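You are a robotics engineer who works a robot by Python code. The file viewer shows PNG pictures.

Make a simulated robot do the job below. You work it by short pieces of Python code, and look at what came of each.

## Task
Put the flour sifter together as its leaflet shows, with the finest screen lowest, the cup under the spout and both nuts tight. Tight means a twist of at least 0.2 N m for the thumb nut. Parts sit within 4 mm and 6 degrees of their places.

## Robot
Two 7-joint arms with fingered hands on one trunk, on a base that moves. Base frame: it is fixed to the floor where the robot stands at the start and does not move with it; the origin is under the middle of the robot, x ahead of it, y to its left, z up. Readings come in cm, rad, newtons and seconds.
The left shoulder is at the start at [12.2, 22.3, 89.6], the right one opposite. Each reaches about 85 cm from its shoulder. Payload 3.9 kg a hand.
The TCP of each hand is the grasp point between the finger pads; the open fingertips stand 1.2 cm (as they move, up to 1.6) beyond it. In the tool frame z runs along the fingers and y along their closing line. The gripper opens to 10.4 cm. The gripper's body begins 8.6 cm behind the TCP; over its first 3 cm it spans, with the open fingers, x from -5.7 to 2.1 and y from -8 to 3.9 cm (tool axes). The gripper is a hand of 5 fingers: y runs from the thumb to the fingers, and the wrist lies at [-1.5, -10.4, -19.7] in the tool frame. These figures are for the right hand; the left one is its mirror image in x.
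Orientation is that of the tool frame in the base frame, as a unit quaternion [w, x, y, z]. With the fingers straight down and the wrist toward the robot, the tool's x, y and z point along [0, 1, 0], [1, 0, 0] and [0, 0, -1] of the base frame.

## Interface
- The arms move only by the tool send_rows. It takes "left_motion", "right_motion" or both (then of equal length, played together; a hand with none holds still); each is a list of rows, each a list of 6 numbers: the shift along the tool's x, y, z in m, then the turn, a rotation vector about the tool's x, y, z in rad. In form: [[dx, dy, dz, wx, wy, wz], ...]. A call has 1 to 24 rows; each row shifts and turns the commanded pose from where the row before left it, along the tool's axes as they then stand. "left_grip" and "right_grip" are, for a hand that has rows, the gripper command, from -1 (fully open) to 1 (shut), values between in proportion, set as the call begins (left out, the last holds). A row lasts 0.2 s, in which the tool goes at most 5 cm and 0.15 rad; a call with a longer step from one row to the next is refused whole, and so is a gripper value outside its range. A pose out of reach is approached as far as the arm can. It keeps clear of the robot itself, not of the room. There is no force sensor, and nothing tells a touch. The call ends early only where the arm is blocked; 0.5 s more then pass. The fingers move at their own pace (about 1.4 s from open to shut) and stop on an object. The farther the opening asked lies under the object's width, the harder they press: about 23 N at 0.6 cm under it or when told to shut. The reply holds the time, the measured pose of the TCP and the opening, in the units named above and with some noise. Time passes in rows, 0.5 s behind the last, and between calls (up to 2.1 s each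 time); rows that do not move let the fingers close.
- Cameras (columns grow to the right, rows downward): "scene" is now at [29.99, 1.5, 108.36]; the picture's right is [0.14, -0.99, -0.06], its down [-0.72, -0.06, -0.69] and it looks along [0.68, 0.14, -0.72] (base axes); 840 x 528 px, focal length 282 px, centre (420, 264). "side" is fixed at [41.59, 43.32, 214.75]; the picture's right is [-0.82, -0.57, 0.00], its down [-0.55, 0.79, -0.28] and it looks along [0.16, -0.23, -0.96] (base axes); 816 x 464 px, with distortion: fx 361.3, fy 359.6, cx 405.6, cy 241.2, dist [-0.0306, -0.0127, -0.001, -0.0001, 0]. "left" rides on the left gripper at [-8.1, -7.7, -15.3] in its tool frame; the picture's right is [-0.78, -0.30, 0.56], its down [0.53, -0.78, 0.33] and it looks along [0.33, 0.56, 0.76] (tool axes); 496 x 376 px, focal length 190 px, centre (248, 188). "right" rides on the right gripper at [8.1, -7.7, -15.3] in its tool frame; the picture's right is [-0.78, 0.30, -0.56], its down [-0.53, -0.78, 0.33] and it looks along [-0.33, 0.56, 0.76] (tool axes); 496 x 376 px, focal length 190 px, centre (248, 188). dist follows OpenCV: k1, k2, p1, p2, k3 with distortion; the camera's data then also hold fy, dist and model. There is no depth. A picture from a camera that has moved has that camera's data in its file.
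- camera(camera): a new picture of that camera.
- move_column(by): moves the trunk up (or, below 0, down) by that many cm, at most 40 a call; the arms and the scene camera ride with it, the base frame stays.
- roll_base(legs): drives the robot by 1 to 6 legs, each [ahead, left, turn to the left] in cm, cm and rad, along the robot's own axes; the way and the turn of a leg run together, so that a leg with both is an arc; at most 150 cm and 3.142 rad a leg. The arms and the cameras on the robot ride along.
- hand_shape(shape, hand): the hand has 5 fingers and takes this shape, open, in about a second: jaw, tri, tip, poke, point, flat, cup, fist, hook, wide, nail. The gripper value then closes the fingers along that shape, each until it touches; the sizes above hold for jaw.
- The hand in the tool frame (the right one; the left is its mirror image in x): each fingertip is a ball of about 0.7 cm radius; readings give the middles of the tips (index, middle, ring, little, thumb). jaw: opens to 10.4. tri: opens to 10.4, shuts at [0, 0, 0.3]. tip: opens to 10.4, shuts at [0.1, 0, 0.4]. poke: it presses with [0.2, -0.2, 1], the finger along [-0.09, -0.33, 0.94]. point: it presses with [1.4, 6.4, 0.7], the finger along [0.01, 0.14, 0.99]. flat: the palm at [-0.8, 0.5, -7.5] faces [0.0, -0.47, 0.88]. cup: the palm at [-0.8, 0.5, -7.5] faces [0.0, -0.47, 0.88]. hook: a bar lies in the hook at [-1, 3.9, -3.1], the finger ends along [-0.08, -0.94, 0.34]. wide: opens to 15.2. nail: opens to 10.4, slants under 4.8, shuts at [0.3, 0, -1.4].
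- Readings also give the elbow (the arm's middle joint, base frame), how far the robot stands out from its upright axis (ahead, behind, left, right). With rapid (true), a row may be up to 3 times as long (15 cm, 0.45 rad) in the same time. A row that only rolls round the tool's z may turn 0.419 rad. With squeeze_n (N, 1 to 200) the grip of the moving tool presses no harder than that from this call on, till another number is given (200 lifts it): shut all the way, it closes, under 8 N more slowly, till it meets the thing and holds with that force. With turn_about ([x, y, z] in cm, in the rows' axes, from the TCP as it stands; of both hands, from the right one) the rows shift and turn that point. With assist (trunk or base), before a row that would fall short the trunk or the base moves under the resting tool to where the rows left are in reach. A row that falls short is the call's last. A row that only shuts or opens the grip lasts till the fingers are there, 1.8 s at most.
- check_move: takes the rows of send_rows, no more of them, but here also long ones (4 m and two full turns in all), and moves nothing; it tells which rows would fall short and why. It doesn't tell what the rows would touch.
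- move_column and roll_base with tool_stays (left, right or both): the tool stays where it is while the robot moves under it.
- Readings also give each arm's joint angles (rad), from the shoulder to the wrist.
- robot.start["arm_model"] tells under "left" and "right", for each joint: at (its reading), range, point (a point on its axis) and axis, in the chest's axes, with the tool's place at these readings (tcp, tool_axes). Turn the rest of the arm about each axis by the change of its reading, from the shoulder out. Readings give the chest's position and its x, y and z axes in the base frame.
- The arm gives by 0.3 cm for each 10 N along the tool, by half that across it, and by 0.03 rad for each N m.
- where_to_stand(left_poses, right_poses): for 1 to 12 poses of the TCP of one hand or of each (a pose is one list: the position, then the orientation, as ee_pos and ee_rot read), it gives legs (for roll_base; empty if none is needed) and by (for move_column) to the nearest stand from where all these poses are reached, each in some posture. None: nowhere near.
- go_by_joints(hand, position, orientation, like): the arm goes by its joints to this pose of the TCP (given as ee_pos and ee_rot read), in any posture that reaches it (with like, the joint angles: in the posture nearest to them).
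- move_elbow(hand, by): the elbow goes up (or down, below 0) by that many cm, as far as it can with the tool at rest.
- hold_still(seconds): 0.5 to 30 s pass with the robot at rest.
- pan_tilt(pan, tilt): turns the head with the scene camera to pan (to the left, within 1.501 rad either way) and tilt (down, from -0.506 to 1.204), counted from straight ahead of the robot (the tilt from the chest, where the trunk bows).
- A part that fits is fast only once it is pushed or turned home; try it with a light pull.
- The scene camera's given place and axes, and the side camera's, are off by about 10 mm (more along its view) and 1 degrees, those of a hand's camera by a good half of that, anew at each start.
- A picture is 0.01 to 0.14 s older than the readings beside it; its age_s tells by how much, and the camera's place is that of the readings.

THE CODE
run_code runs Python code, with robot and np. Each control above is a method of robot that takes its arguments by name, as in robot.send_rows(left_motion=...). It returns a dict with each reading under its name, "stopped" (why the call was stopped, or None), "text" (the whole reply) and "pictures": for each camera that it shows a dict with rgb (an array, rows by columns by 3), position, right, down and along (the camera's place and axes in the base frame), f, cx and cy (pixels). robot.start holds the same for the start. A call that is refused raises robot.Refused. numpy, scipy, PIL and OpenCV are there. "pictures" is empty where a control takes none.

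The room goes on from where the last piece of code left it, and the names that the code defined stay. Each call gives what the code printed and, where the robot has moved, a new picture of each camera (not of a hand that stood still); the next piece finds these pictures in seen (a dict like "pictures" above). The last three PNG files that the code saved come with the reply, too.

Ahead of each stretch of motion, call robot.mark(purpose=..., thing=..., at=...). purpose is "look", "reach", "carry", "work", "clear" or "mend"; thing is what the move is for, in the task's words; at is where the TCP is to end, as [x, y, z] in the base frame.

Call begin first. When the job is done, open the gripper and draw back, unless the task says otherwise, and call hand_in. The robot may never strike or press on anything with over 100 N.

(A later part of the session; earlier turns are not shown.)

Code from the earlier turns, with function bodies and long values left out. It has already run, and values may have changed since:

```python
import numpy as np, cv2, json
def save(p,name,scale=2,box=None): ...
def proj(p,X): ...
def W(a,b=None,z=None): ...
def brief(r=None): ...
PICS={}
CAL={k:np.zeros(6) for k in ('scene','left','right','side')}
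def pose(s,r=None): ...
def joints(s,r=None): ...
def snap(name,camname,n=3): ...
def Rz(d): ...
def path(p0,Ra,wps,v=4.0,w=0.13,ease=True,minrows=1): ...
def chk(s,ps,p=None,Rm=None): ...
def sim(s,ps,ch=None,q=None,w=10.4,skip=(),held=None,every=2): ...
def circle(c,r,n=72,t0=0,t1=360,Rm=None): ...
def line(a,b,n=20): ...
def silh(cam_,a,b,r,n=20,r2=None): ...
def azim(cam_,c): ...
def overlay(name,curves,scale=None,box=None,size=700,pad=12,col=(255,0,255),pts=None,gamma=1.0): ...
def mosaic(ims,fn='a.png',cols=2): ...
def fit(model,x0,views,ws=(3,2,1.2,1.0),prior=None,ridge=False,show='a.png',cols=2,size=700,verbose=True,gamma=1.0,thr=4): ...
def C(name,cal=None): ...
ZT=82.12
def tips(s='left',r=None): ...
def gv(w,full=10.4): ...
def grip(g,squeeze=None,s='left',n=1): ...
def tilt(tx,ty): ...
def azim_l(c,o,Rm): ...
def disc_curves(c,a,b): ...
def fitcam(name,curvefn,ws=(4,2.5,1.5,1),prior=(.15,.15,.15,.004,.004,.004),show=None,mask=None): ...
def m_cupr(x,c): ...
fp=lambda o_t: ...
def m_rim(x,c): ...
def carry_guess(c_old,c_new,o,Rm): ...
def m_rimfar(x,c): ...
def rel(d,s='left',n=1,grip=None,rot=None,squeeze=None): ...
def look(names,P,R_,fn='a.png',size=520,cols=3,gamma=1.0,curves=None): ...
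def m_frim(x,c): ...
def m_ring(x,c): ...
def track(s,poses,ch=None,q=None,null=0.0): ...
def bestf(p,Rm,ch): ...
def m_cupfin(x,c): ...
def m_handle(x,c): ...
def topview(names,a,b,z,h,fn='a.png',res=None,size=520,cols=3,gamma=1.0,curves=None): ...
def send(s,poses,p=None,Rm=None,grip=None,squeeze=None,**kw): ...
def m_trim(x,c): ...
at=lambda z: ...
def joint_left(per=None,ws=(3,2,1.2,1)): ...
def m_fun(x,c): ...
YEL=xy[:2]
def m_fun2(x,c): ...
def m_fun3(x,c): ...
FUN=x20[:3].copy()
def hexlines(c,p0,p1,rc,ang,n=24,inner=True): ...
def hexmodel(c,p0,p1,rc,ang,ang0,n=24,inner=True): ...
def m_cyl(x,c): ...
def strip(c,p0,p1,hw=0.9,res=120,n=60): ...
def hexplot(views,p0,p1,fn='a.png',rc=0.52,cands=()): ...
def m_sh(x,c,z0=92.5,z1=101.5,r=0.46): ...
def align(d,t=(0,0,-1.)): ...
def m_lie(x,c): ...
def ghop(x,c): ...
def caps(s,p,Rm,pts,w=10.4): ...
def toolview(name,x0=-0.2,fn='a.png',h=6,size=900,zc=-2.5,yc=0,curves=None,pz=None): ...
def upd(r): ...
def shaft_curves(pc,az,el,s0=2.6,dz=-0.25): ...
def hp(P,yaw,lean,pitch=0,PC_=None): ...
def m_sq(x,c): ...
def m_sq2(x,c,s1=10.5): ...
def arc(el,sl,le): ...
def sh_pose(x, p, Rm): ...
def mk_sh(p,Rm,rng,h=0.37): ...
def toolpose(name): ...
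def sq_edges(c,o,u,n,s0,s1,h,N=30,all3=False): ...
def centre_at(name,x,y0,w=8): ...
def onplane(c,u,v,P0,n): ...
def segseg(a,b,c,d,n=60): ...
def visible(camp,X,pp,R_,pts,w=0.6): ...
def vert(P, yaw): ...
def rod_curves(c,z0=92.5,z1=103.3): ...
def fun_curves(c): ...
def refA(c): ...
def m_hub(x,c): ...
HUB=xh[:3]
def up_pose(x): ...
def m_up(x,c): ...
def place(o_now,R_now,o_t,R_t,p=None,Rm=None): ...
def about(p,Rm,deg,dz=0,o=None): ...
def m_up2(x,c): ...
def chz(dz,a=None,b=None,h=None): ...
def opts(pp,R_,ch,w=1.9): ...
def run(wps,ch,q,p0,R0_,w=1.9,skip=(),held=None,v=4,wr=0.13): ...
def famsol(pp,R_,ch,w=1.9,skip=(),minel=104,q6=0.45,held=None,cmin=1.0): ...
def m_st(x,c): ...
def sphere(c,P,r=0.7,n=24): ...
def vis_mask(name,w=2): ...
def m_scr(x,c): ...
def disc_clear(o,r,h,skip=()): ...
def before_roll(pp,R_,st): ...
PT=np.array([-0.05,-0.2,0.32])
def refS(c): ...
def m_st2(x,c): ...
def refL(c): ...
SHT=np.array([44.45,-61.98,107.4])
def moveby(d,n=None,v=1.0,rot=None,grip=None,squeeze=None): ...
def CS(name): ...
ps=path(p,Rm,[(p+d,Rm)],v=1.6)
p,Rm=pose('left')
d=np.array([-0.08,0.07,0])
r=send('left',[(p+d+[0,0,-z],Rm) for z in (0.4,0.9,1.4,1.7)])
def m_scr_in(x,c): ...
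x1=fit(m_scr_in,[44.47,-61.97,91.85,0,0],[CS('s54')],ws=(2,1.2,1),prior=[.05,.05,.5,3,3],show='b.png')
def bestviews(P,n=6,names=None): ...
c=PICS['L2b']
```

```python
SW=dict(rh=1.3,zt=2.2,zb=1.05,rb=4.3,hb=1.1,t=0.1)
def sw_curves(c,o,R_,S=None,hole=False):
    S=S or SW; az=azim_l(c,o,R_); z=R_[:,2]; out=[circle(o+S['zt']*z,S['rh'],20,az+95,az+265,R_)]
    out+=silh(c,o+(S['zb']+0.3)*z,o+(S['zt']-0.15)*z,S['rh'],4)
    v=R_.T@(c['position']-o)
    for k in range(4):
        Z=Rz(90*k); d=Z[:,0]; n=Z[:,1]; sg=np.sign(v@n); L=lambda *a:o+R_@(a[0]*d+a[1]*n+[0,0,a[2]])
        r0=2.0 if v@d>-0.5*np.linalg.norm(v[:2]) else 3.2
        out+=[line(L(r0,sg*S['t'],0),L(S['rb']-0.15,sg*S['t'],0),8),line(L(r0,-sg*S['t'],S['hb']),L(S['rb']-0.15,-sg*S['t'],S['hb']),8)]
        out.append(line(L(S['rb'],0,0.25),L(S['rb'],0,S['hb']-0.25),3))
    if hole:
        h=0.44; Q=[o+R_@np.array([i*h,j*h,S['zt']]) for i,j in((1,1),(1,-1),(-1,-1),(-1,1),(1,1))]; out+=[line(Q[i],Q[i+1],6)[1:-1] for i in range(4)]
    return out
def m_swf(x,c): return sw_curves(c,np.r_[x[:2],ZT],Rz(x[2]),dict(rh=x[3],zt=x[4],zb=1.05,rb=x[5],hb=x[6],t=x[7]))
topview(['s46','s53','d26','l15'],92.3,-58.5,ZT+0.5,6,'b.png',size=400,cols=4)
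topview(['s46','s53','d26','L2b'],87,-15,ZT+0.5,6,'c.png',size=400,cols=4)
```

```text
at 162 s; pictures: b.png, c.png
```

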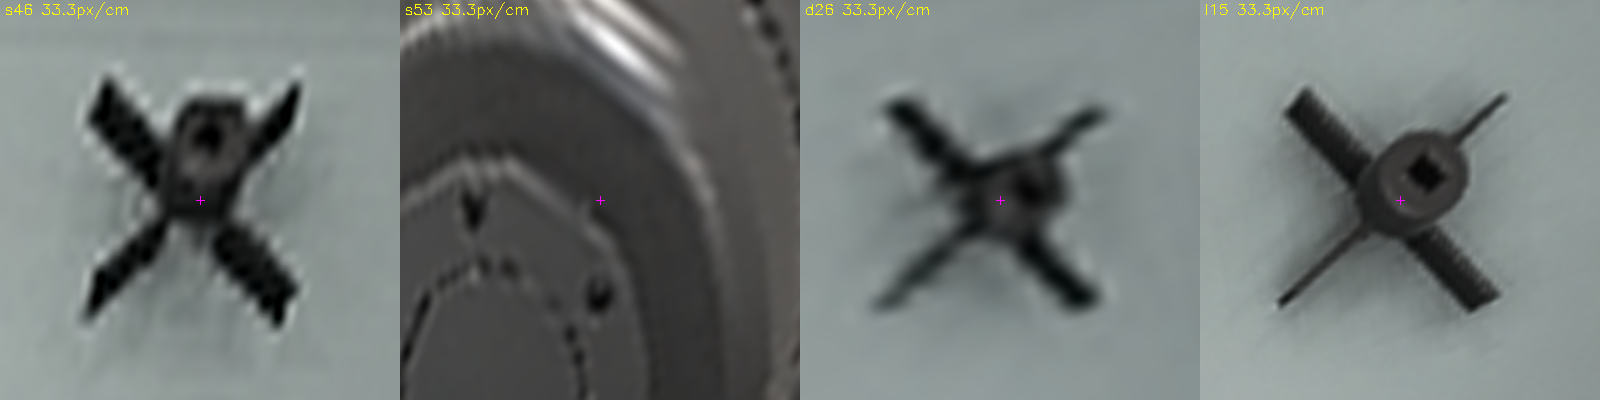

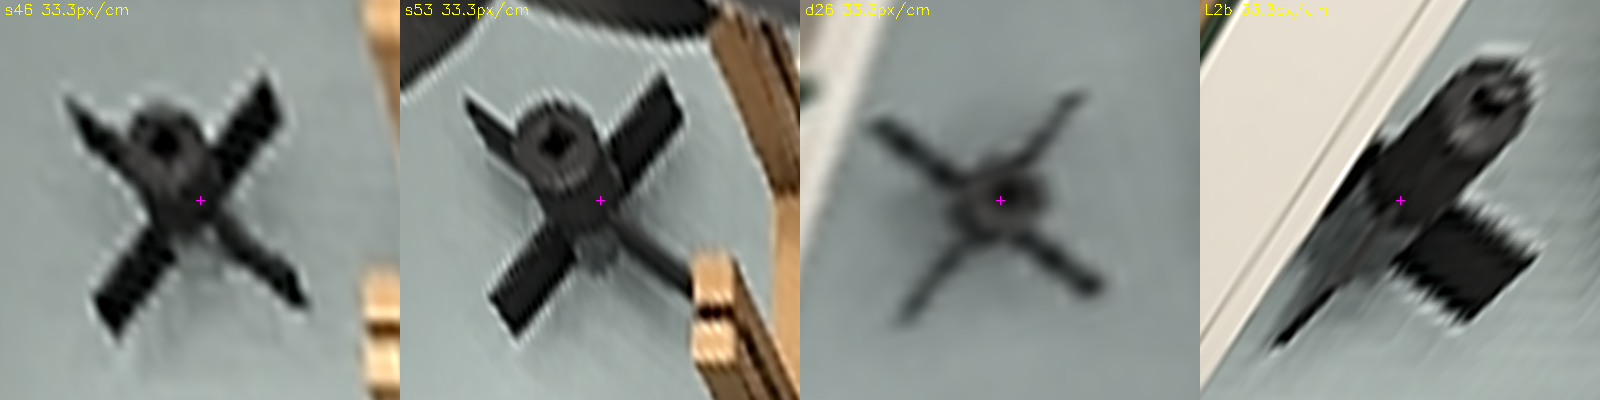

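```python
xA=fit(m_swf,[92.2,-58.25,43,1.3,2.1,4.3,1.0,0.1],['s46','s49','l15','l16'],ws=(2.5,1.5,1),prior=[.5,.5,5,.1,.3,.2,.2,.03],size=420,cols=4,gamma=0.6,show='a.png')
xB=fit(m_swf,[86.8,-14.45,53,1.3,2.1,4.3,1.0,0.1],['s46','s49','s3','s26'],ws=(2.5,1.5,1),prior=[.5,.5,5,.1,.3,.2,.2,.03],size=420,cols=4,gamma=0.6,show='b.png')
```

```text
fit [ 92.231 -58.205  43.122   1.244   1.978   4.202   0.956   0.128] +- [0.008 0.008 0.073 0.009 0.021 0.012 0.018 0.005] res ['0.16/104', '0.11/104', '0.07/102', '0.17/104']
fit [ 86.732 -14.655  52.425   1.244   2.071   4.229   1.05    0.099] +- [0.019 0.009 0.108 0.012 0.024 0.015 0.031 0.014] res ['0.08/104', '0.11/103', '0.09/103', '0.09/65']
at 162 s; pictures: a.png, b.png
```

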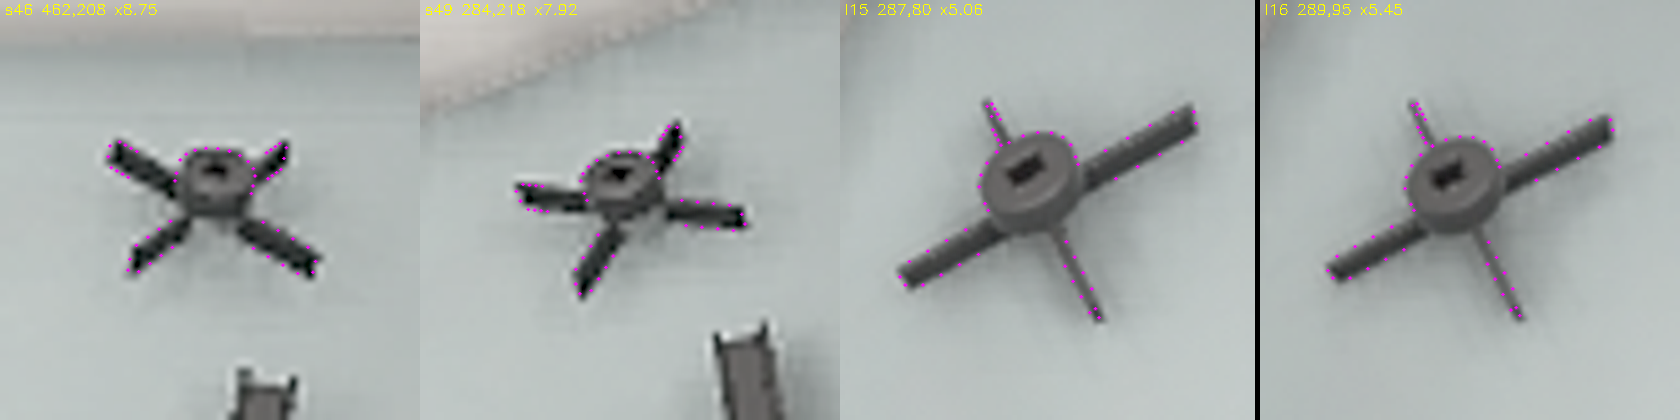

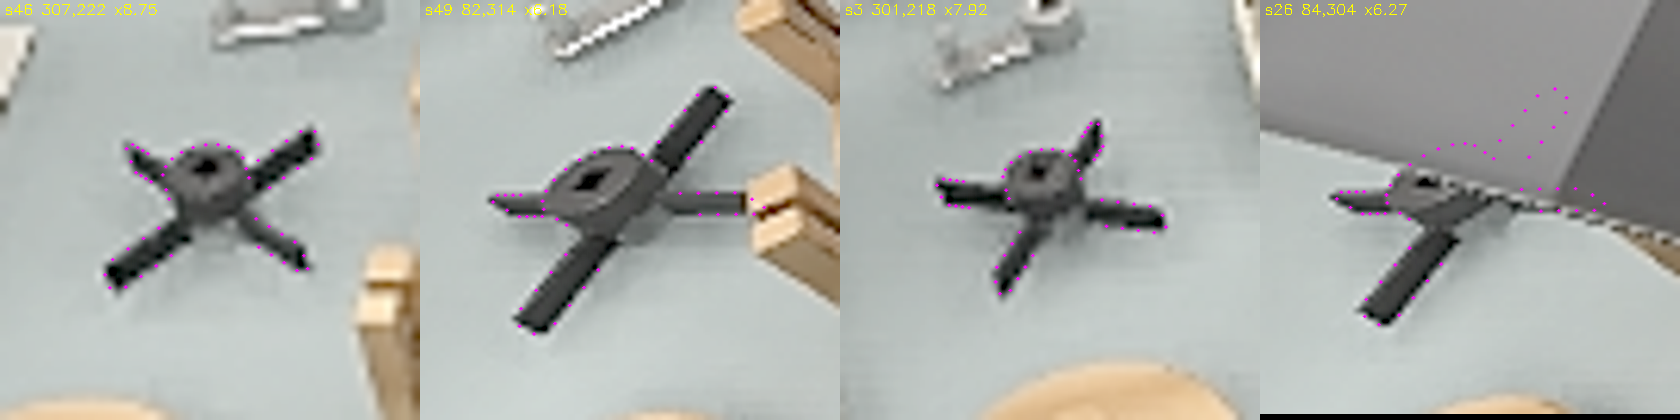

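```python
SW=dict(rh=1.245,zt=2.03,zb=1.0,rb=4.21,hb=1.0,t=0.115)
SWA=np.array([92.23,-58.2,43.1]); SWB=np.array([86.73,-14.66,52.4])
p,Rm=pose('left'); q0=joints('left')
wps=[hp([46,-62,95.5],-89,29,0,PT),hp([50.5,-61.5,100.5],-85,29,0,PT),hp([59,-60,103],-65,29,0,PT),hp([76,-58.5,99],-25,29,0,PT),hp([91,-58.2,89.5],-2,29,0,PT),hp([92.23,-58.2,86.3],-2,29,0,PT)]
ps=path(p,Rm,wps,v=4.3,w=0.14); q=sim('left',ps,w=3.8,every=1); print(chk('left',ps))
sim('left',[hp([92.23,-58.2,83.67],-2,29,0,PT)],q=q)
```

```text
0 [ 46. -62.  95.] [ 1.4   0.71 -1.42  2.   -1.54  0.87 -2.66]  el [ 65. -23. 110.] 1.1 thumb-shaft
1 [ 49. -62.  99.] [ 1.46  0.74 -1.37  1.97 -1.44  0.93 -2.68]  el [ 66. -22. 111.] 3.1 thumb-shaft
2 [ 51. -62. 101.] [ 1.5   0.79 -1.34  1.94 -1.4   0.97 -2.68]  el [ 66. -20. 113.] 5.8 thumb-shaft
3 [ 55. -61. 102.] [ 1.53  0.85 -1.33  1.93 -1.43  0.97 -2.58]  el [ 65. -18. 114.] 8.6 upper-grodL
4 [ 58. -60. 103.] [ 1.55  0.9  -1.33  1.92 -1.48  0.96 -2.49]  el [ 65. -17. 114.] 8.9 upper-grodL
5 [ 62. -60. 103.] [ 1.56  0.94 -1.35  1.9  -1.55  0.95 -2.4 ]  el [ 65. -15. 114.] 9.0 upper-grodL
6 [ 65. -59. 103.] [ 1.56  0.97 -1.36  1.88 -1.64  0.94 -2.29]  el [ 65. -15. 114.] 9.1 upper-grodL
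7 [ 68. -59. 102.] [ 1.56  0.98 -1.38  1.85 -1.73  0.93 -2.18]  el [ 65. -14. 114.] 9.0 upper-grodL
8 [ 71. -59. 101.] [ 1.55  0.98 -1.4   1.81 -1.83  0.92 -2.05]  el [ 65. -14. 114.] 8.9 upper-grodL
9 [ 75. -58. 100.] [ 1.54  0.97 -1.42  1.75 -1.93  0.92 -1.93]  el [ 65. -14. 114.] 8.6 upper-grodL
10 [ 78. -58.  98.] [ 1.52  0.95 -1.43  1.67 -2.    0.91 -1.86]  el [ 65. -15. 113.] 8.3 upper-grodL
11 [ 82. -58.  97.] [ 1.49  0.91 -1.44  1.55 -2.05  0.88 -1.83]  el [ 65. -16. 113.] 7.9 upper-grodL
12 [ 86. -58.  94.] [ 1.46  0.85 -1.45  1.4  -2.09  0.84 -1.8 ]  el [ 65. -18. 112.] 7.3 upper-grodL
13 [ 90. -58.  92.] [ 1.43  0.79 -1.46  1.26 -2.14  0.8  -1.75]  el [ 65. -20. 111.] 6.8 upper-grodL
14 [ 92. -58.  88.] [ 1.38  0.73 -1.47  1.13 -2.17  0.75 -1.72]  el [ 65. -22. 109.] 6.1 upper-grodL
15 [ 92. -58.  87.] [ 1.36  0.71 -1.48  1.07 -2.17  0.7  -1.74]  el [ 65. -23. 108.] 5.6 palmM-wallB
every row is in reach
0 [ 92. -58.  84.] [ 1.31  0.68 -1.49  1.02 -2.19  0.65 -1.73]  el [ 65. -23. 107.] 3.6 index-wallB
at 162 s; pictures: scene, side
```

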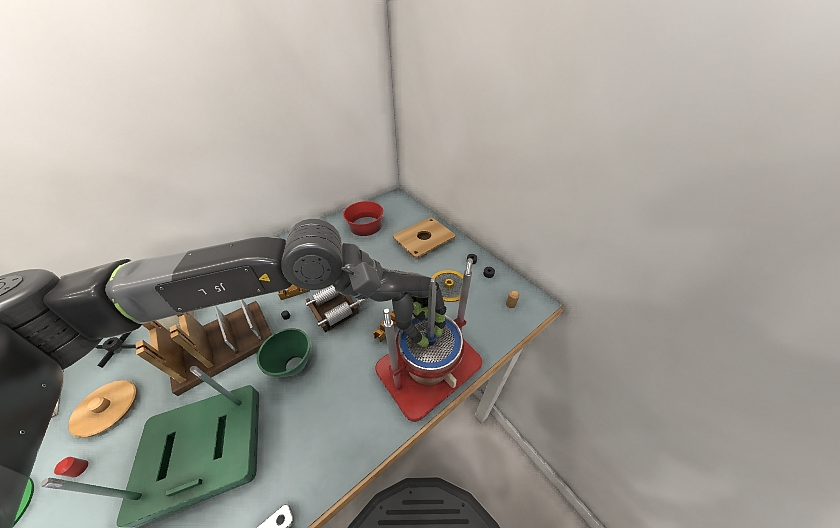

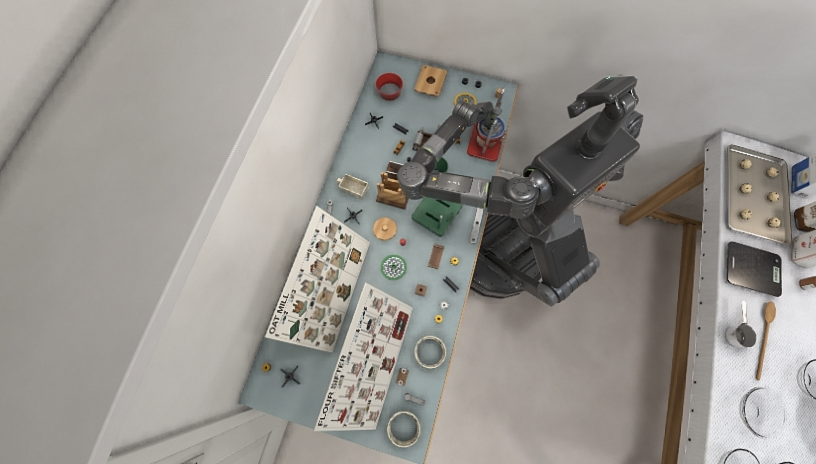

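```python
robot.mark(purpose='clear',thing='blue screen',at=W(50.5,-61.5,101).tolist())
r=grip(gv(3.9))
robot.mark(purpose='reach',thing='sweeper',at=W(92.23,-58.2,84).tolist())
p,Rm=pose('left'); ps=path(p,Rm,[hp([44.9,-62,94.6],-89,29,0,PT)]+wps[1:],v=4.3,w=0.14)
r=send('left',ps); brief(); print(r['left_fingertips']); print(tips()[[0,4]])
snap('l55','left',3); snap('s55','scene',4)
look(['l55','s55'],[92.23,-58.2,85],7,'a.png',size=750)
look(['s55'],[44.45,-61.97,97],11,'b.png',size=750)
```

```text
width 3.83 [[-0.02, 2.65, 0.33], [0.86, -0.41, -4.76], [2.55, -0.72, -5.66], [3.62, -0.86, -6.28], [-0.05, -2.67, 0.31]]
t 168.1 robot a,b [ 17.779 -39.17 ] h -0.327 trunk [-27.0, 12.2] out [74.7, 38.5, 49.0, 40.7] head [-0.002, 0.749]
  left T [ 92.354 -57.886  86.45 ] w 3.83 tip q [1.349, 0.719, -1.461, 1.093, -2.187, 0.714, -1.73] elbowT [ 65.337 -22.409 108.15 ]
  right T [ -3.443 -60.272  34.59 ] w 10.37 jaw q [-0.243, 0.38, -0.634, 0.771, 0.426, -0.489, 0.579] elbowT [ -6.628 -62.944  85.35 ]
[[-0.02, 2.65, 0.33], [0.86, -0.41, -4.76], [2.46, -0.68, -5.58], [3.58, -0.81, -6.21], [-0.05, -2.67, 0.31]]
[[ 94.997 -58.142  86.166]
 [ 89.678 -58.     86.208]]
at 168 s; pictures: scene, left, side, a.png, b.png
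```

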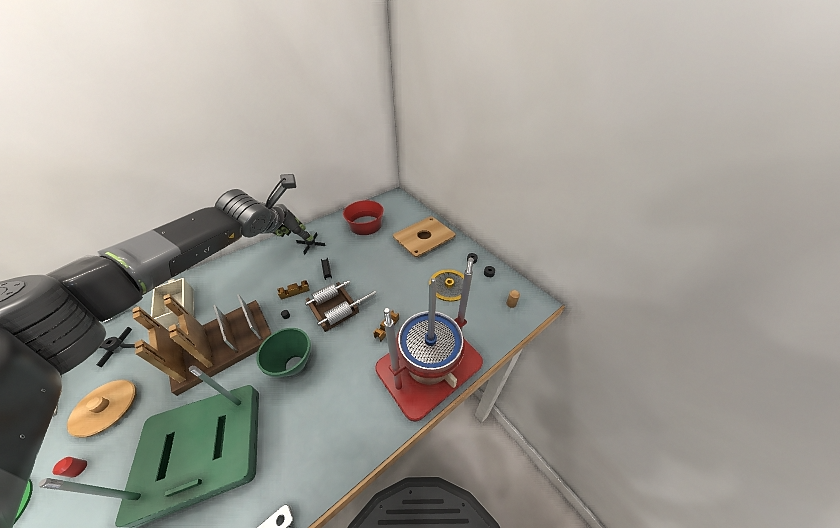

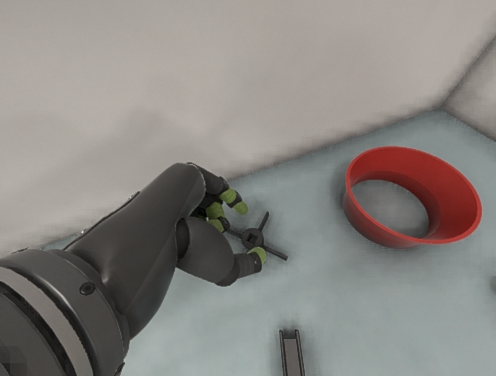

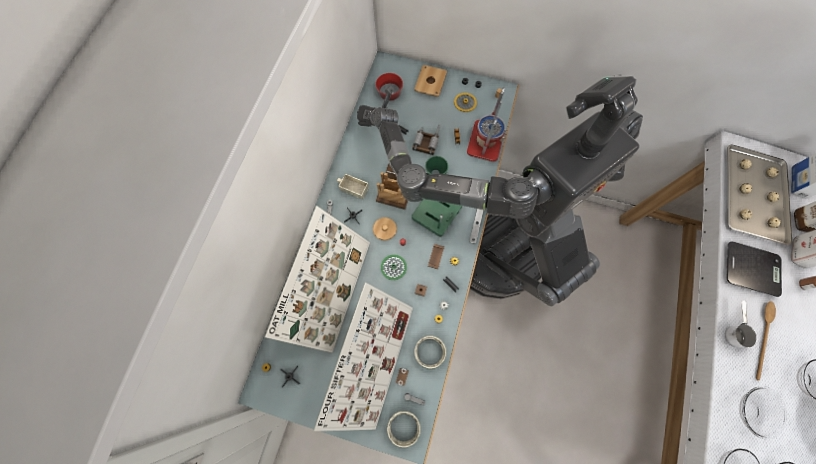

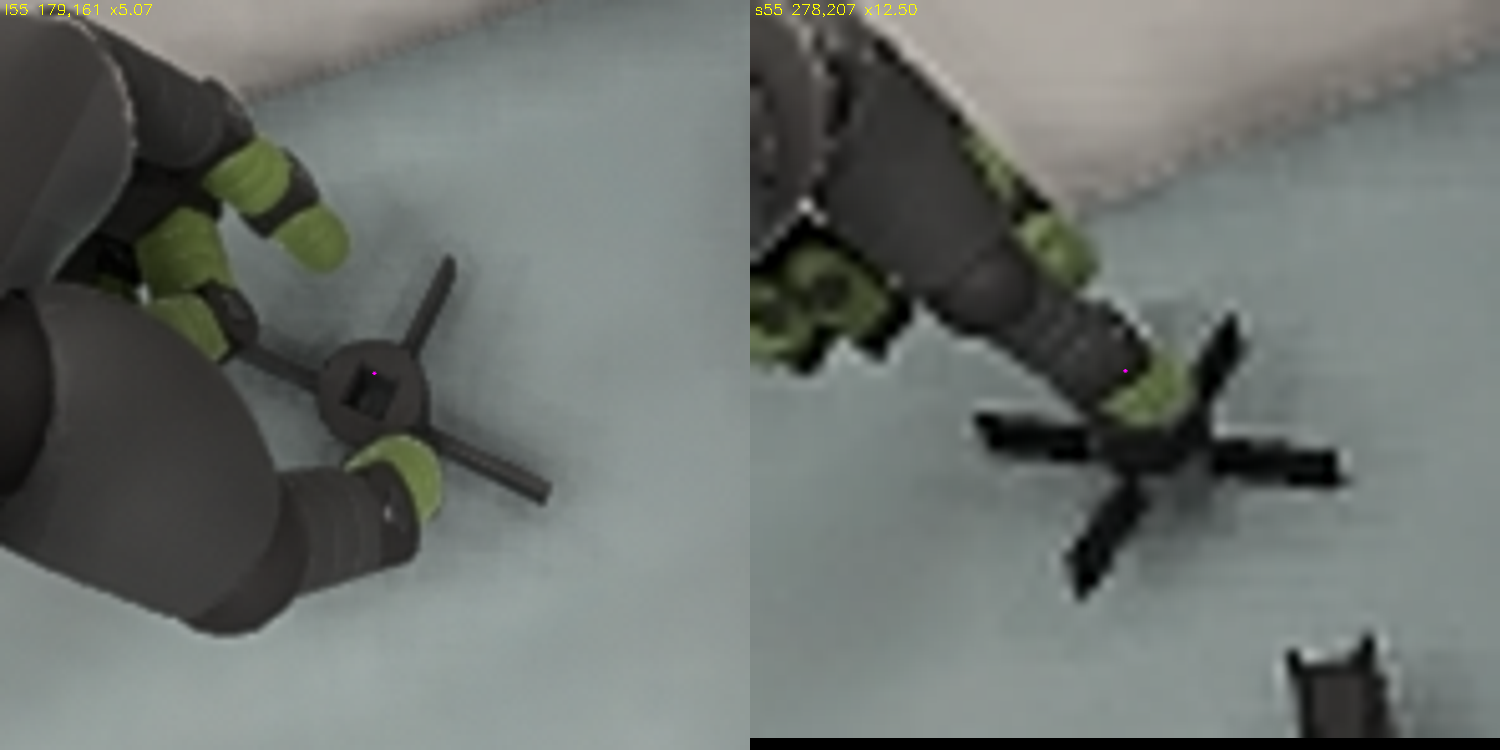

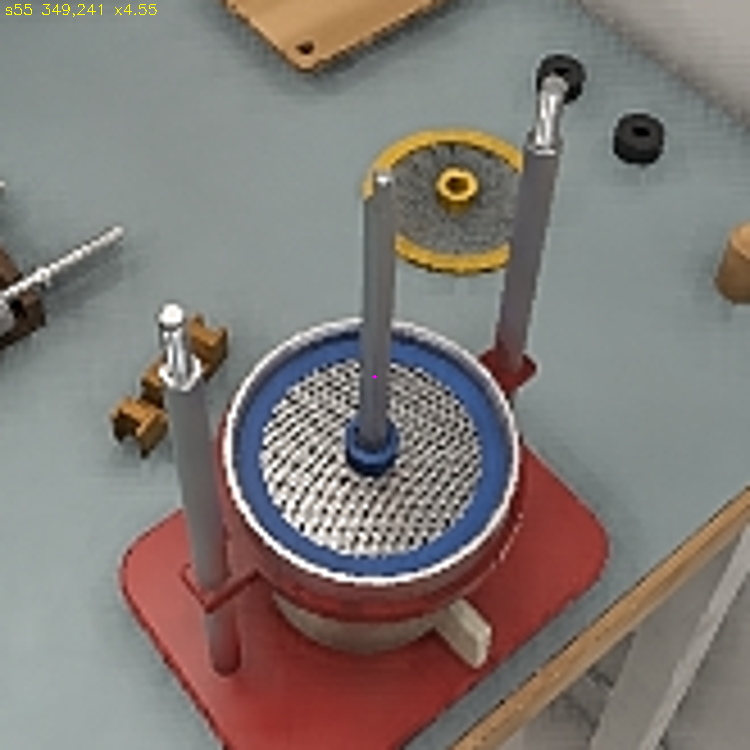

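```python
def m_swt(x,c): return sw_curves(c,np.r_[x[:2],ZT],Rz(x[2]),hole=True)
x=fit(m_swt,SWA,['l55'],ws=(2.5,1.5,1),prior=[.5,.5,5],size=600,gamma=0.6,show='a.png',thr=2)
tp=tips(); pc=(tp[0]+tp[4])/2; print(pc)
def m_st3(x,c):
    R_=tilt(x[2],x[3])@Rz(x[4]); o=np.r_[x[:2],91.67]; return sq_edges(c,o,R_[:,2],R_[:,0],2.5,14,0.362,40,True)
xs_=fit(m_st3,[HUB[0],HUB[1],0,0,-90.5],[CS('s55')],ws=(2,1.2,1),prior=[.03,.03,.5,.5,10],thr=2,show='b.png')
x1=fit(m_scr_in,[44.47,-61.97,91.75,0,0],[CS('s55')],ws=(2,1.2,1),prior=[.05,.05,.5,.3,.3],show=None)
```

```text
fit [ 92.149 -58.03   43.594] +- [0.008 0.007 0.112] res ['0.21/107']
[ 92.337 -58.071  86.187]
fit [ 44.463 -61.965   0.115   0.052 -92.161] +- [0.024 0.022 0.323 0.367 1.189] res ['0.20/120']
fit [ 44.51  -61.957  91.536   0.065  -0.013] +- [0.03  0.026 0.079 0.279 0.282] res ['0.23/74']
at 168 s; pictures: a.png, b.png
```

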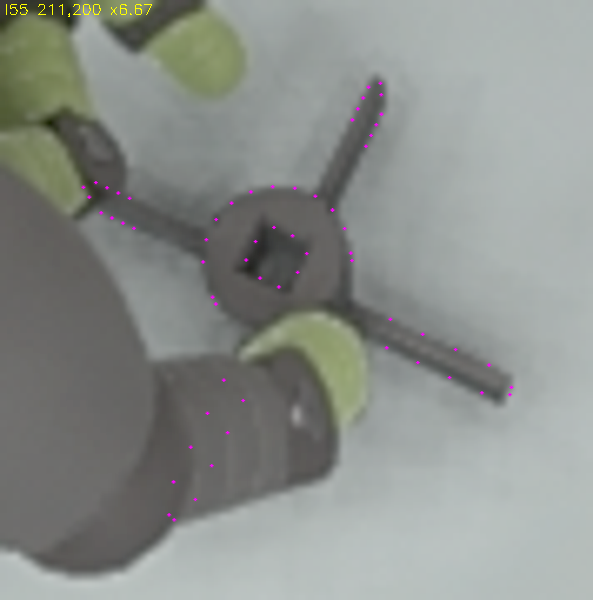

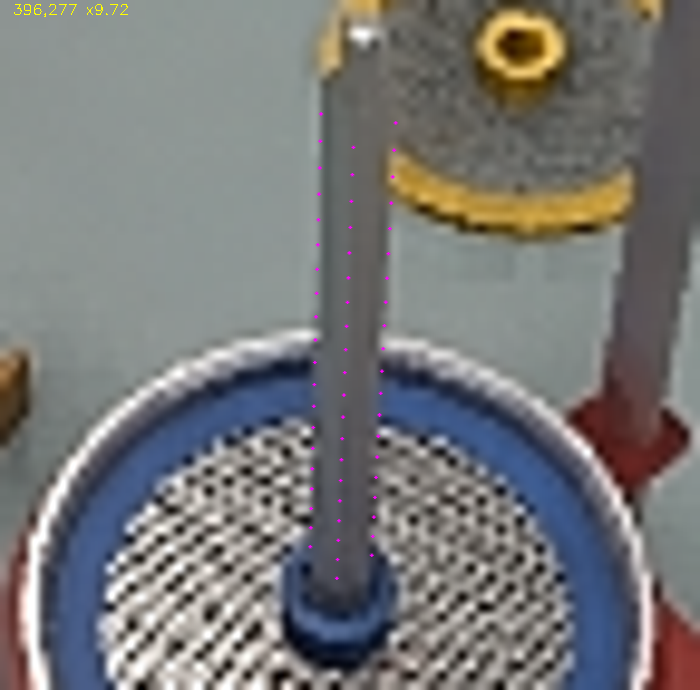

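```python
p,Rm=pose('left'); d=np.array([-0.03,0.03,0])
r=send('left',[(p+d+[0,0,-z],Rm) for z in (1.3,2.1,2.52)]); print(tips()[[0,4]])
r=grip(1,10); print(tips()[[0,4]])
robot.mark(purpose='carry',thing='sweeper',at=W(HUB[0],HUB[1],94).tolist())
p,Rm=pose('left')
r=send('left',[(p,Rm),(p,Rm),(p+[0,0,0.5],Rm),(p+[0,0,1.6],Rm),(p+[0,0,3.0],Rm)]); print(r['left_width'],r['left_fingertips'],tips()[[0,4]])
snap('l56','left',3); snap('s56','scene',4)
def m_sw(x,c): return sw_curves(c,x[:3],tilt(x[3],x[4])@Rz(x[5]),hole=c['cam']!='scene')
tp=tips(); pc=(tp[0]+tp[4])/2
x=fit(m_sw,list(pc-[0,0,1.55])+[0,0,43.5],['l56'],ws=(4,2.5,1.5,1),prior=[.3,.3,.1,4,4,5],size=600,gamma=0.6,show='a.png',thr=2)
```

```text
[[ 95.11  -58.275  83.656]
 [ 89.792 -58.133  83.698]]
width 2.35 [[0.02, 1.6, 0.33], [0.77, -0.48, -5.18], [2.47, -0.77, -6.01], [3.56, -0.75, -6.51], [-0.05, -1.84, 0.23]]
[[ 94.056 -58.227  83.669]
 [ 90.617 -58.138  83.796]]
2.34 [[0.02, 1.6, 0.33], [0.77, -0.27, -5.8], [2.44, -0.59, -6.55], [3.75, -0.61, -7.07], [-0.05, -1.84, 0.23]] [[ 93.885 -58.171  86.819]
 [ 90.446 -58.081  86.946]]
fit [ 92.193 -58.123  85.359   0.138   0.392  41.962] +- [0.022 0.01  0.053 0.447 0.351 0.123] res ['0.15/104']
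at 172 s; pictures: scene, left, side, a.png
```

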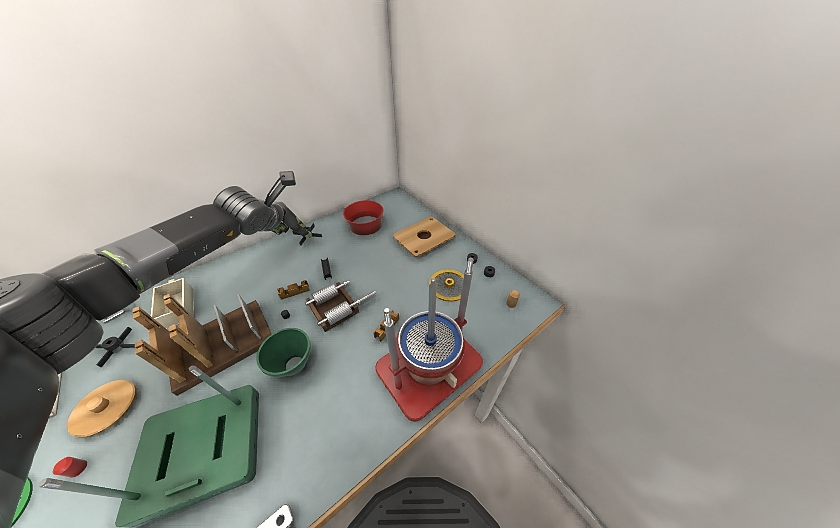

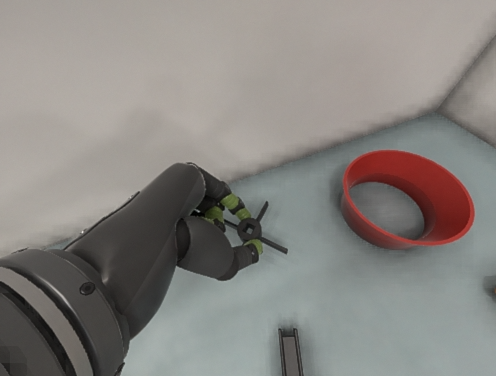

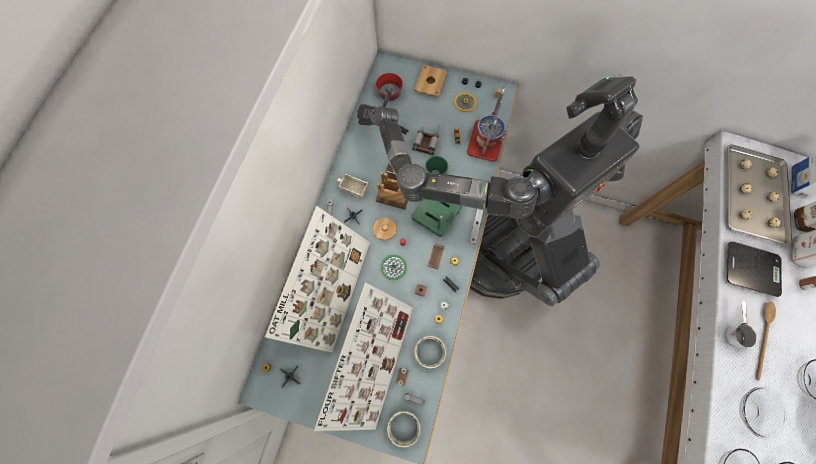

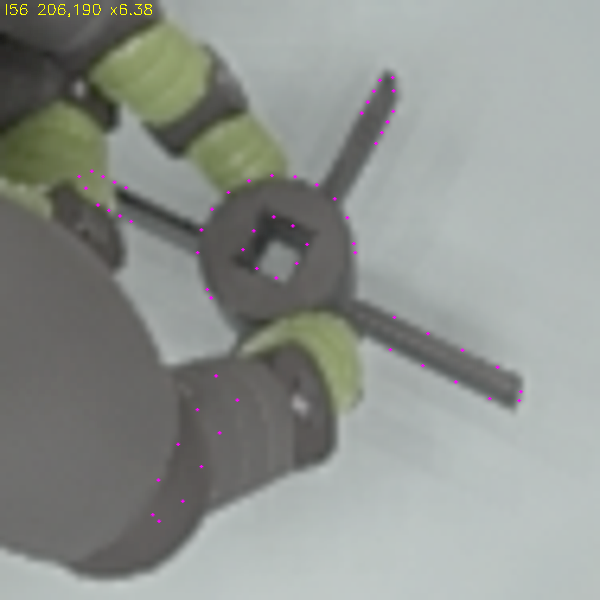

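```python
p,Rm=pose('left'); Rn=tilt(x[3],x[4])@Rz(x[5]); on=x[:3].copy()
f_=lambda P,yaw:place(on,Rn,P,Rz(yaw),p,Rm)
wps=[f_([86,-58.6,93],38),f_([70,-60,104.5],22),f_([53,-61.5,109.3],5),f_([44.45,-61.98,108.2],-1.5)]
ps=path(p,Rm,wps,v=4.3); sim('left',ps,w=2.5); print(chk('left',ps))
OH=Rm.T@(on-p); print(min(disc_clear(a+b@OH,4.25,2) for a,b in ps[:-1]))
r=send('left',ps); brief()
snap('l57','left',3); snap('s57','scene',4)
x=fit(m_sw,[44.45,-61.98,108.2,0,0,-1.5],[CS('s57')],ws=(4,2.5,1.5,1),prior=[.3,.3,.2,2,2,3],size=700,gamma=0.6,show='a.png',thr=2)
look(['l57','s57'],[44.45,-61.97,108],7,'b.png',size=750)
```

```text
0 [ 91. -58.  89.] [ 1.38  0.76 -1.45  1.19 -2.19  0.78 -1.71]  el [ 65. -21. 109.] 5.9 upper-grodL
2 [ 86. -58.  95.] [ 1.46  0.85 -1.44  1.46 -2.2   0.93 -1.64]  el [ 65. -18. 112.] 7.2 upper-grodL
4 [ 80. -59. 100.] [ 1.55  0.9  -1.41  1.67 -2.12  1.04 -1.66]  el [ 65. -17. 114.] 8.5 upper-grodL
6 [ 73. -60. 105.] [ 1.62  0.92 -1.37  1.85 -2.04  1.15 -1.65]  el [ 65. -16. 115.] 9.6 upper-grodL
8 [ 66. -60. 108.] [ 1.69  0.9  -1.33  1.99 -1.96  1.22 -1.62]  el [ 65. -17. 117.] 10.5 upper-grodL
10 [ 58. -61. 110.] [ 1.75  0.83 -1.29  2.12 -1.89  1.28 -1.57]  el [ 65. -19. 118.] 11.3 thumb-shaft
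12 [ 50. -62. 111.] [ 1.78  0.73 -1.27  2.23 -1.86  1.32 -1.46]  el [ 66. -22. 120.] 4.3 thumb-shaft
14 [ 45. -62. 110.] [ 1.79  0.63 -1.28  2.32 -1.89  1.34 -1.34]  el [ 65. -25. 120.] 1.4 thumb-shaft
every row is in reach
(np.float64(0.7139957617570474), 'shaft')
t 176.2 robot a,b [ 17.789 -39.174] h -0.327 trunk [-27.0, 12.2] out [39.8, 38.5, 47.5, 40.5] head [-0.002, 0.749]
  left T [ 44.403 -61.47  109.84 ] w 2.25 tip q [1.782, 0.646, -1.281, 2.346, -1.904, 1.339, -1.34] elbowT [ 65.171 -24.936 120.11 ]
  right T [ -3.474 -60.272  34.56 ] w 10.37 jaw q [-0.232, 0.372, -0.639, 0.745, 0.436, -0.476, 0.567] elbowT [ -6.037 -62.814  84.94 ]
fit [ 44.185 -61.616 108.332  -0.622   0.113  -0.61 ] +- [0.053 0.05  0.076 0.377 0.434 0.233] res ['0.15/97']
at 176 s; pictures: scene, left, side, a.png, b.png
```

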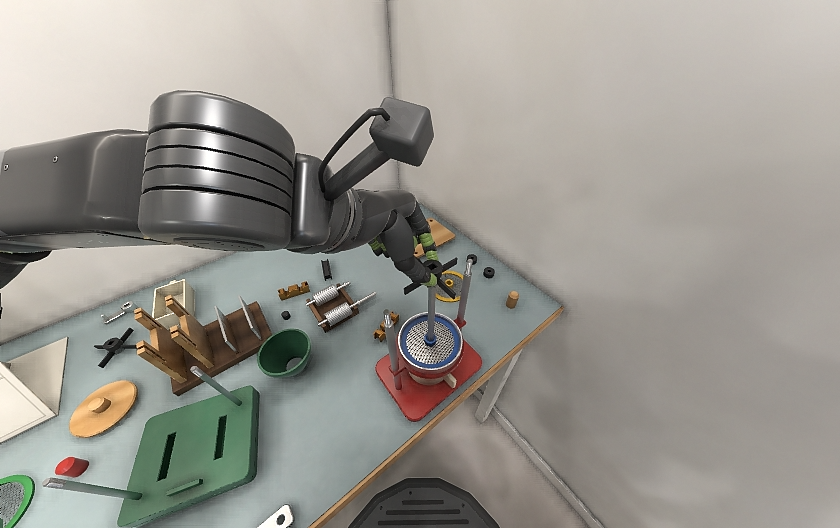

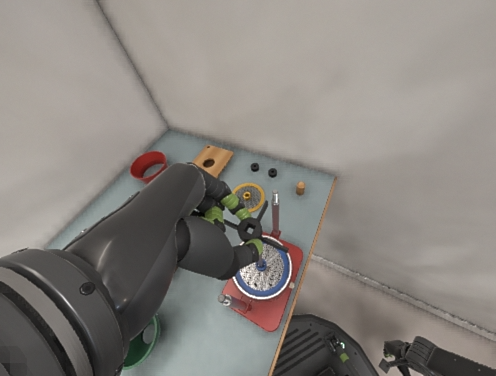

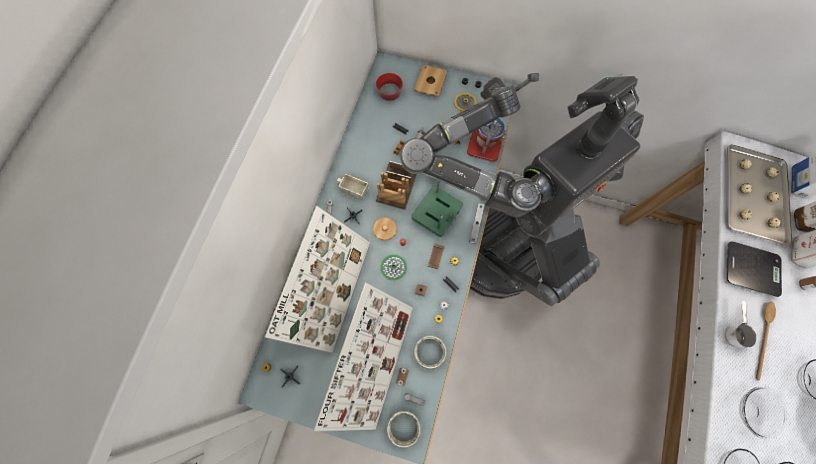

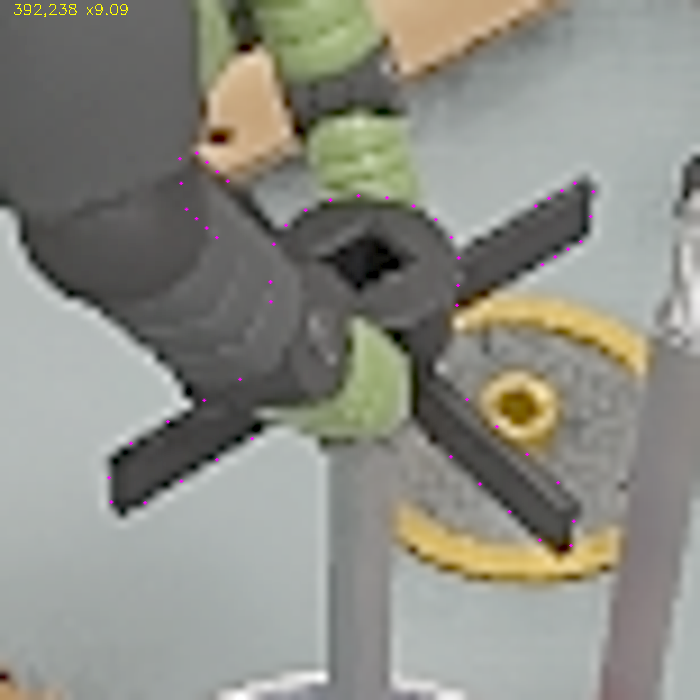

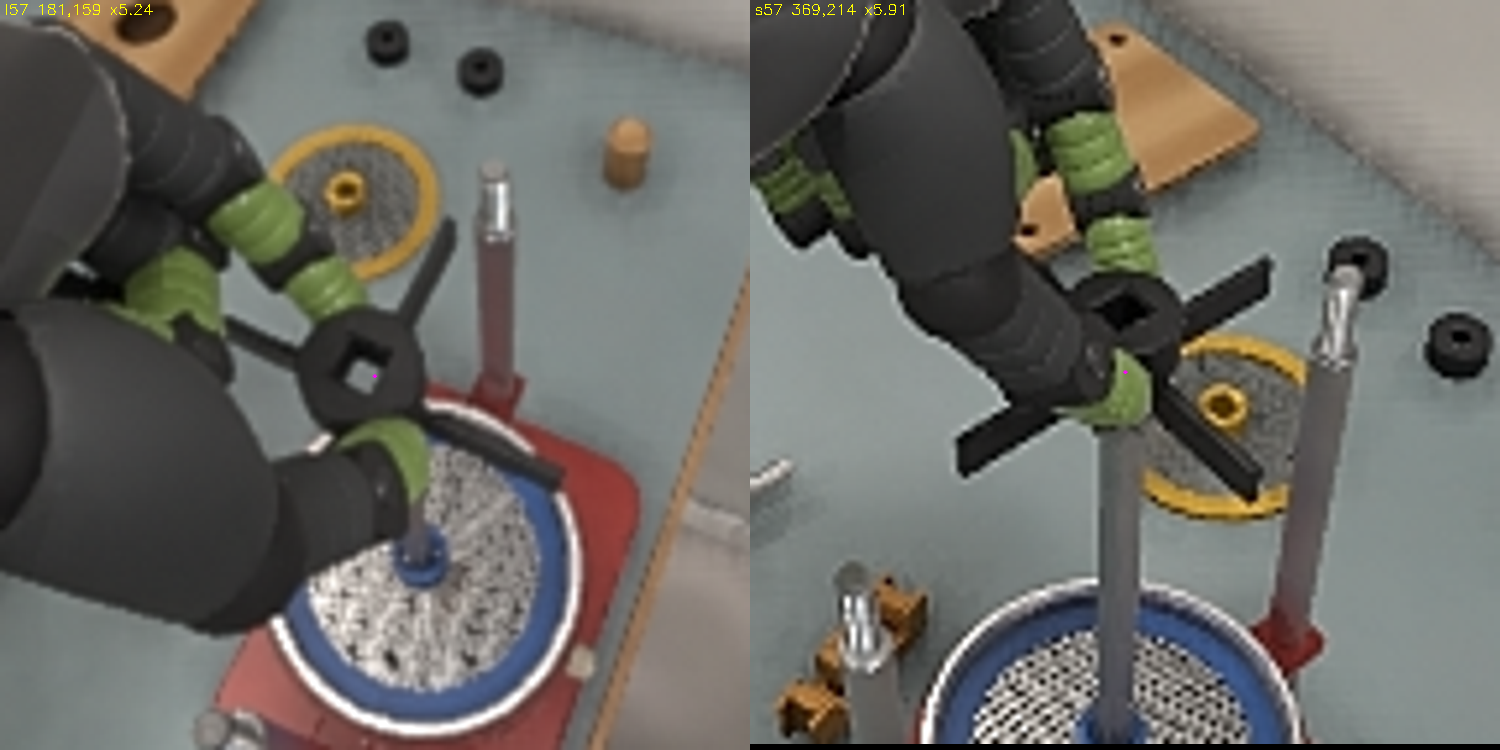

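```python
HM=np.zeros((376,496),np.uint8); cv2.fillPoly(HM,[np.array([(0,245),(60,245),(128,196),(183,158),(207,162),(242,192),(256,210),(240,225),(264,240),(267,268),(226,285),(182,277),(134,347),(118,376),(0,376)])],1); HM=HM>0
def masked(name,extra=None):
    PICS[name]['mask']=HM.copy() if extra is None else HM|extra
def refB(c):
    az=azim(c,FUN); return rod_curves(c)+[circle(FUN,5.3,60,az-100,az+100),circle([HUB[0],HUB[1],91.96],4.0,60)]+disc_curves(c,*YEL[:2])
masked('l57')
cl=fitcam('l57',refB,prior=(.2,.2,.2,.002,.002,.002),ws=(4,3,2,1.2,1))
mosaic([overlay(cl,refB(cl),size=800)],'b.png')
x1=fit(m_sw,x,[cl],ws=(3,2,1.2,1),prior=[.3,.3,.2,2,2,3],show=None,thr=2)
x=fit(m_sw,x,[cl,CS('s57')],ws=(3,2,1.2,1),prior=[.3,.3,.2,2,2,3],size=700,gamma=0.6,show='a.png',thr=2)
```

```text
l57 dcam [ 0.228 -0.093  0.394] [ 0.054 -0.221  0.026] res 0.19 223
fit [ 44.27  -61.701 108.093   0.126  -0.461  -0.896] +- [0.027 0.038 0.099 0.733 0.514 0.282] res ['0.20/57']
fit [ 44.15  -61.575 108.387  -0.416  -0.114  -0.429] +- [0.014 0.016 0.024 0.292 0.291 0.156] res ['0.16/53', '0.14/97']
at 176 s; pictures: b.png, a.png
```

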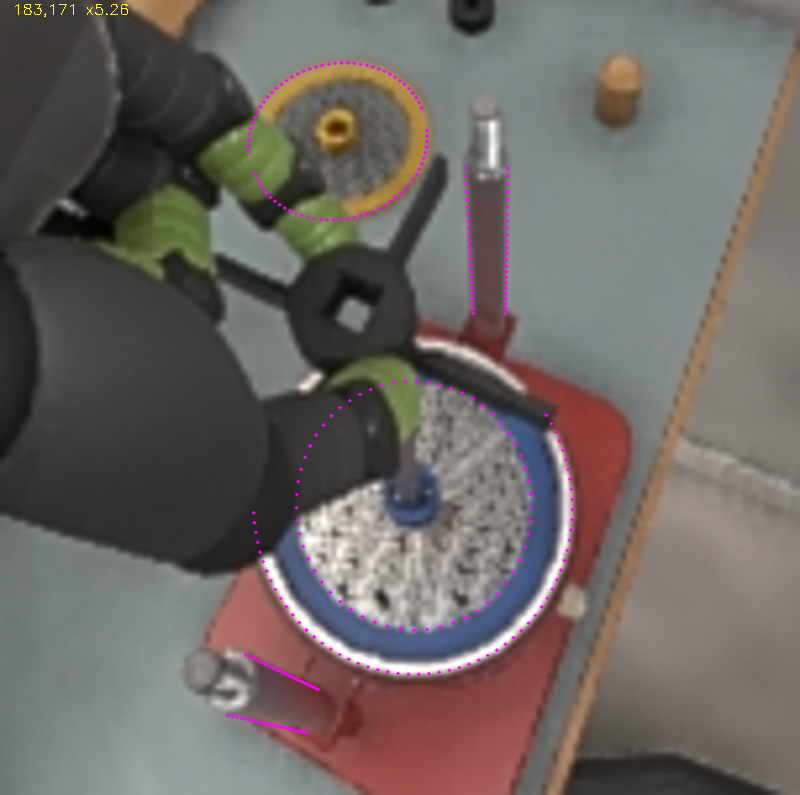

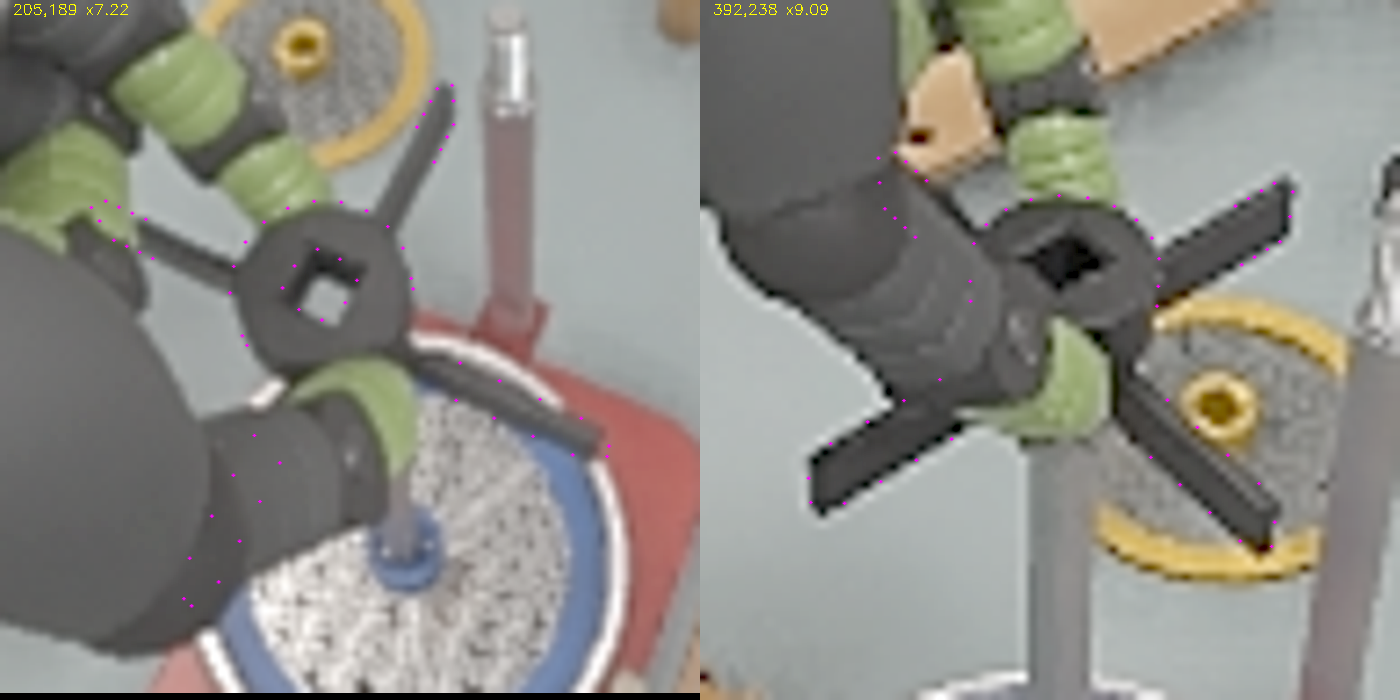

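```python
p,Rm=pose('left'); d=np.array([0.18,-0.28,-1.5]); R_=Rz(-0.8)@Rm
r=send('left',[(p+d*[0.8,0.8,0.4],R_),(p+d*[1,1,0.85],R_),(p+d,R_)])
snap('l58','left',4); snap('s58','scene',4); masked('l58')
cl=fitcam('l58',refB,prior=(.2,.2,.2,.002,.002,.002),ws=(4,3,2,1.2,1))
x0=[44.45,-61.98,106.7,0,0,-1.5]
x1=fit(m_sw,x0,[cl],ws=(3,2,1.2,1),prior=[.3,.3,.2,2,2,3],show=None,thr=2)
x2=fit(m_sw,x0,[CS('s58')],ws=(3,2,1.2,1),prior=[.3,.3,.2,2,2,3],show=None,thr=2)
look([cl,'s58'],[44.45,-61.97,108],2,'b.png',size=700,gamma=0.7,curves=lambda c:[circle(SHT,0.27,12)])
```

```text
l58 dcam [ 0.153 -0.068  0.318] [ 0.112 -0.169 -0.064] res 0.18 226
fit [ 44.701 -61.974 106.552   0.299  -0.357  -1.849] +- [0.021 0.031 0.085 0.685 0.472 0.265] res ['0.15/60']
fit [ 44.493 -61.816 106.895  -0.221   0.224  -1.302] +- [0.057 0.052 0.084 0.395 0.459 0.246] res ['0.14/95']
at 177 s; pictures: scene, left, side, b.png
```

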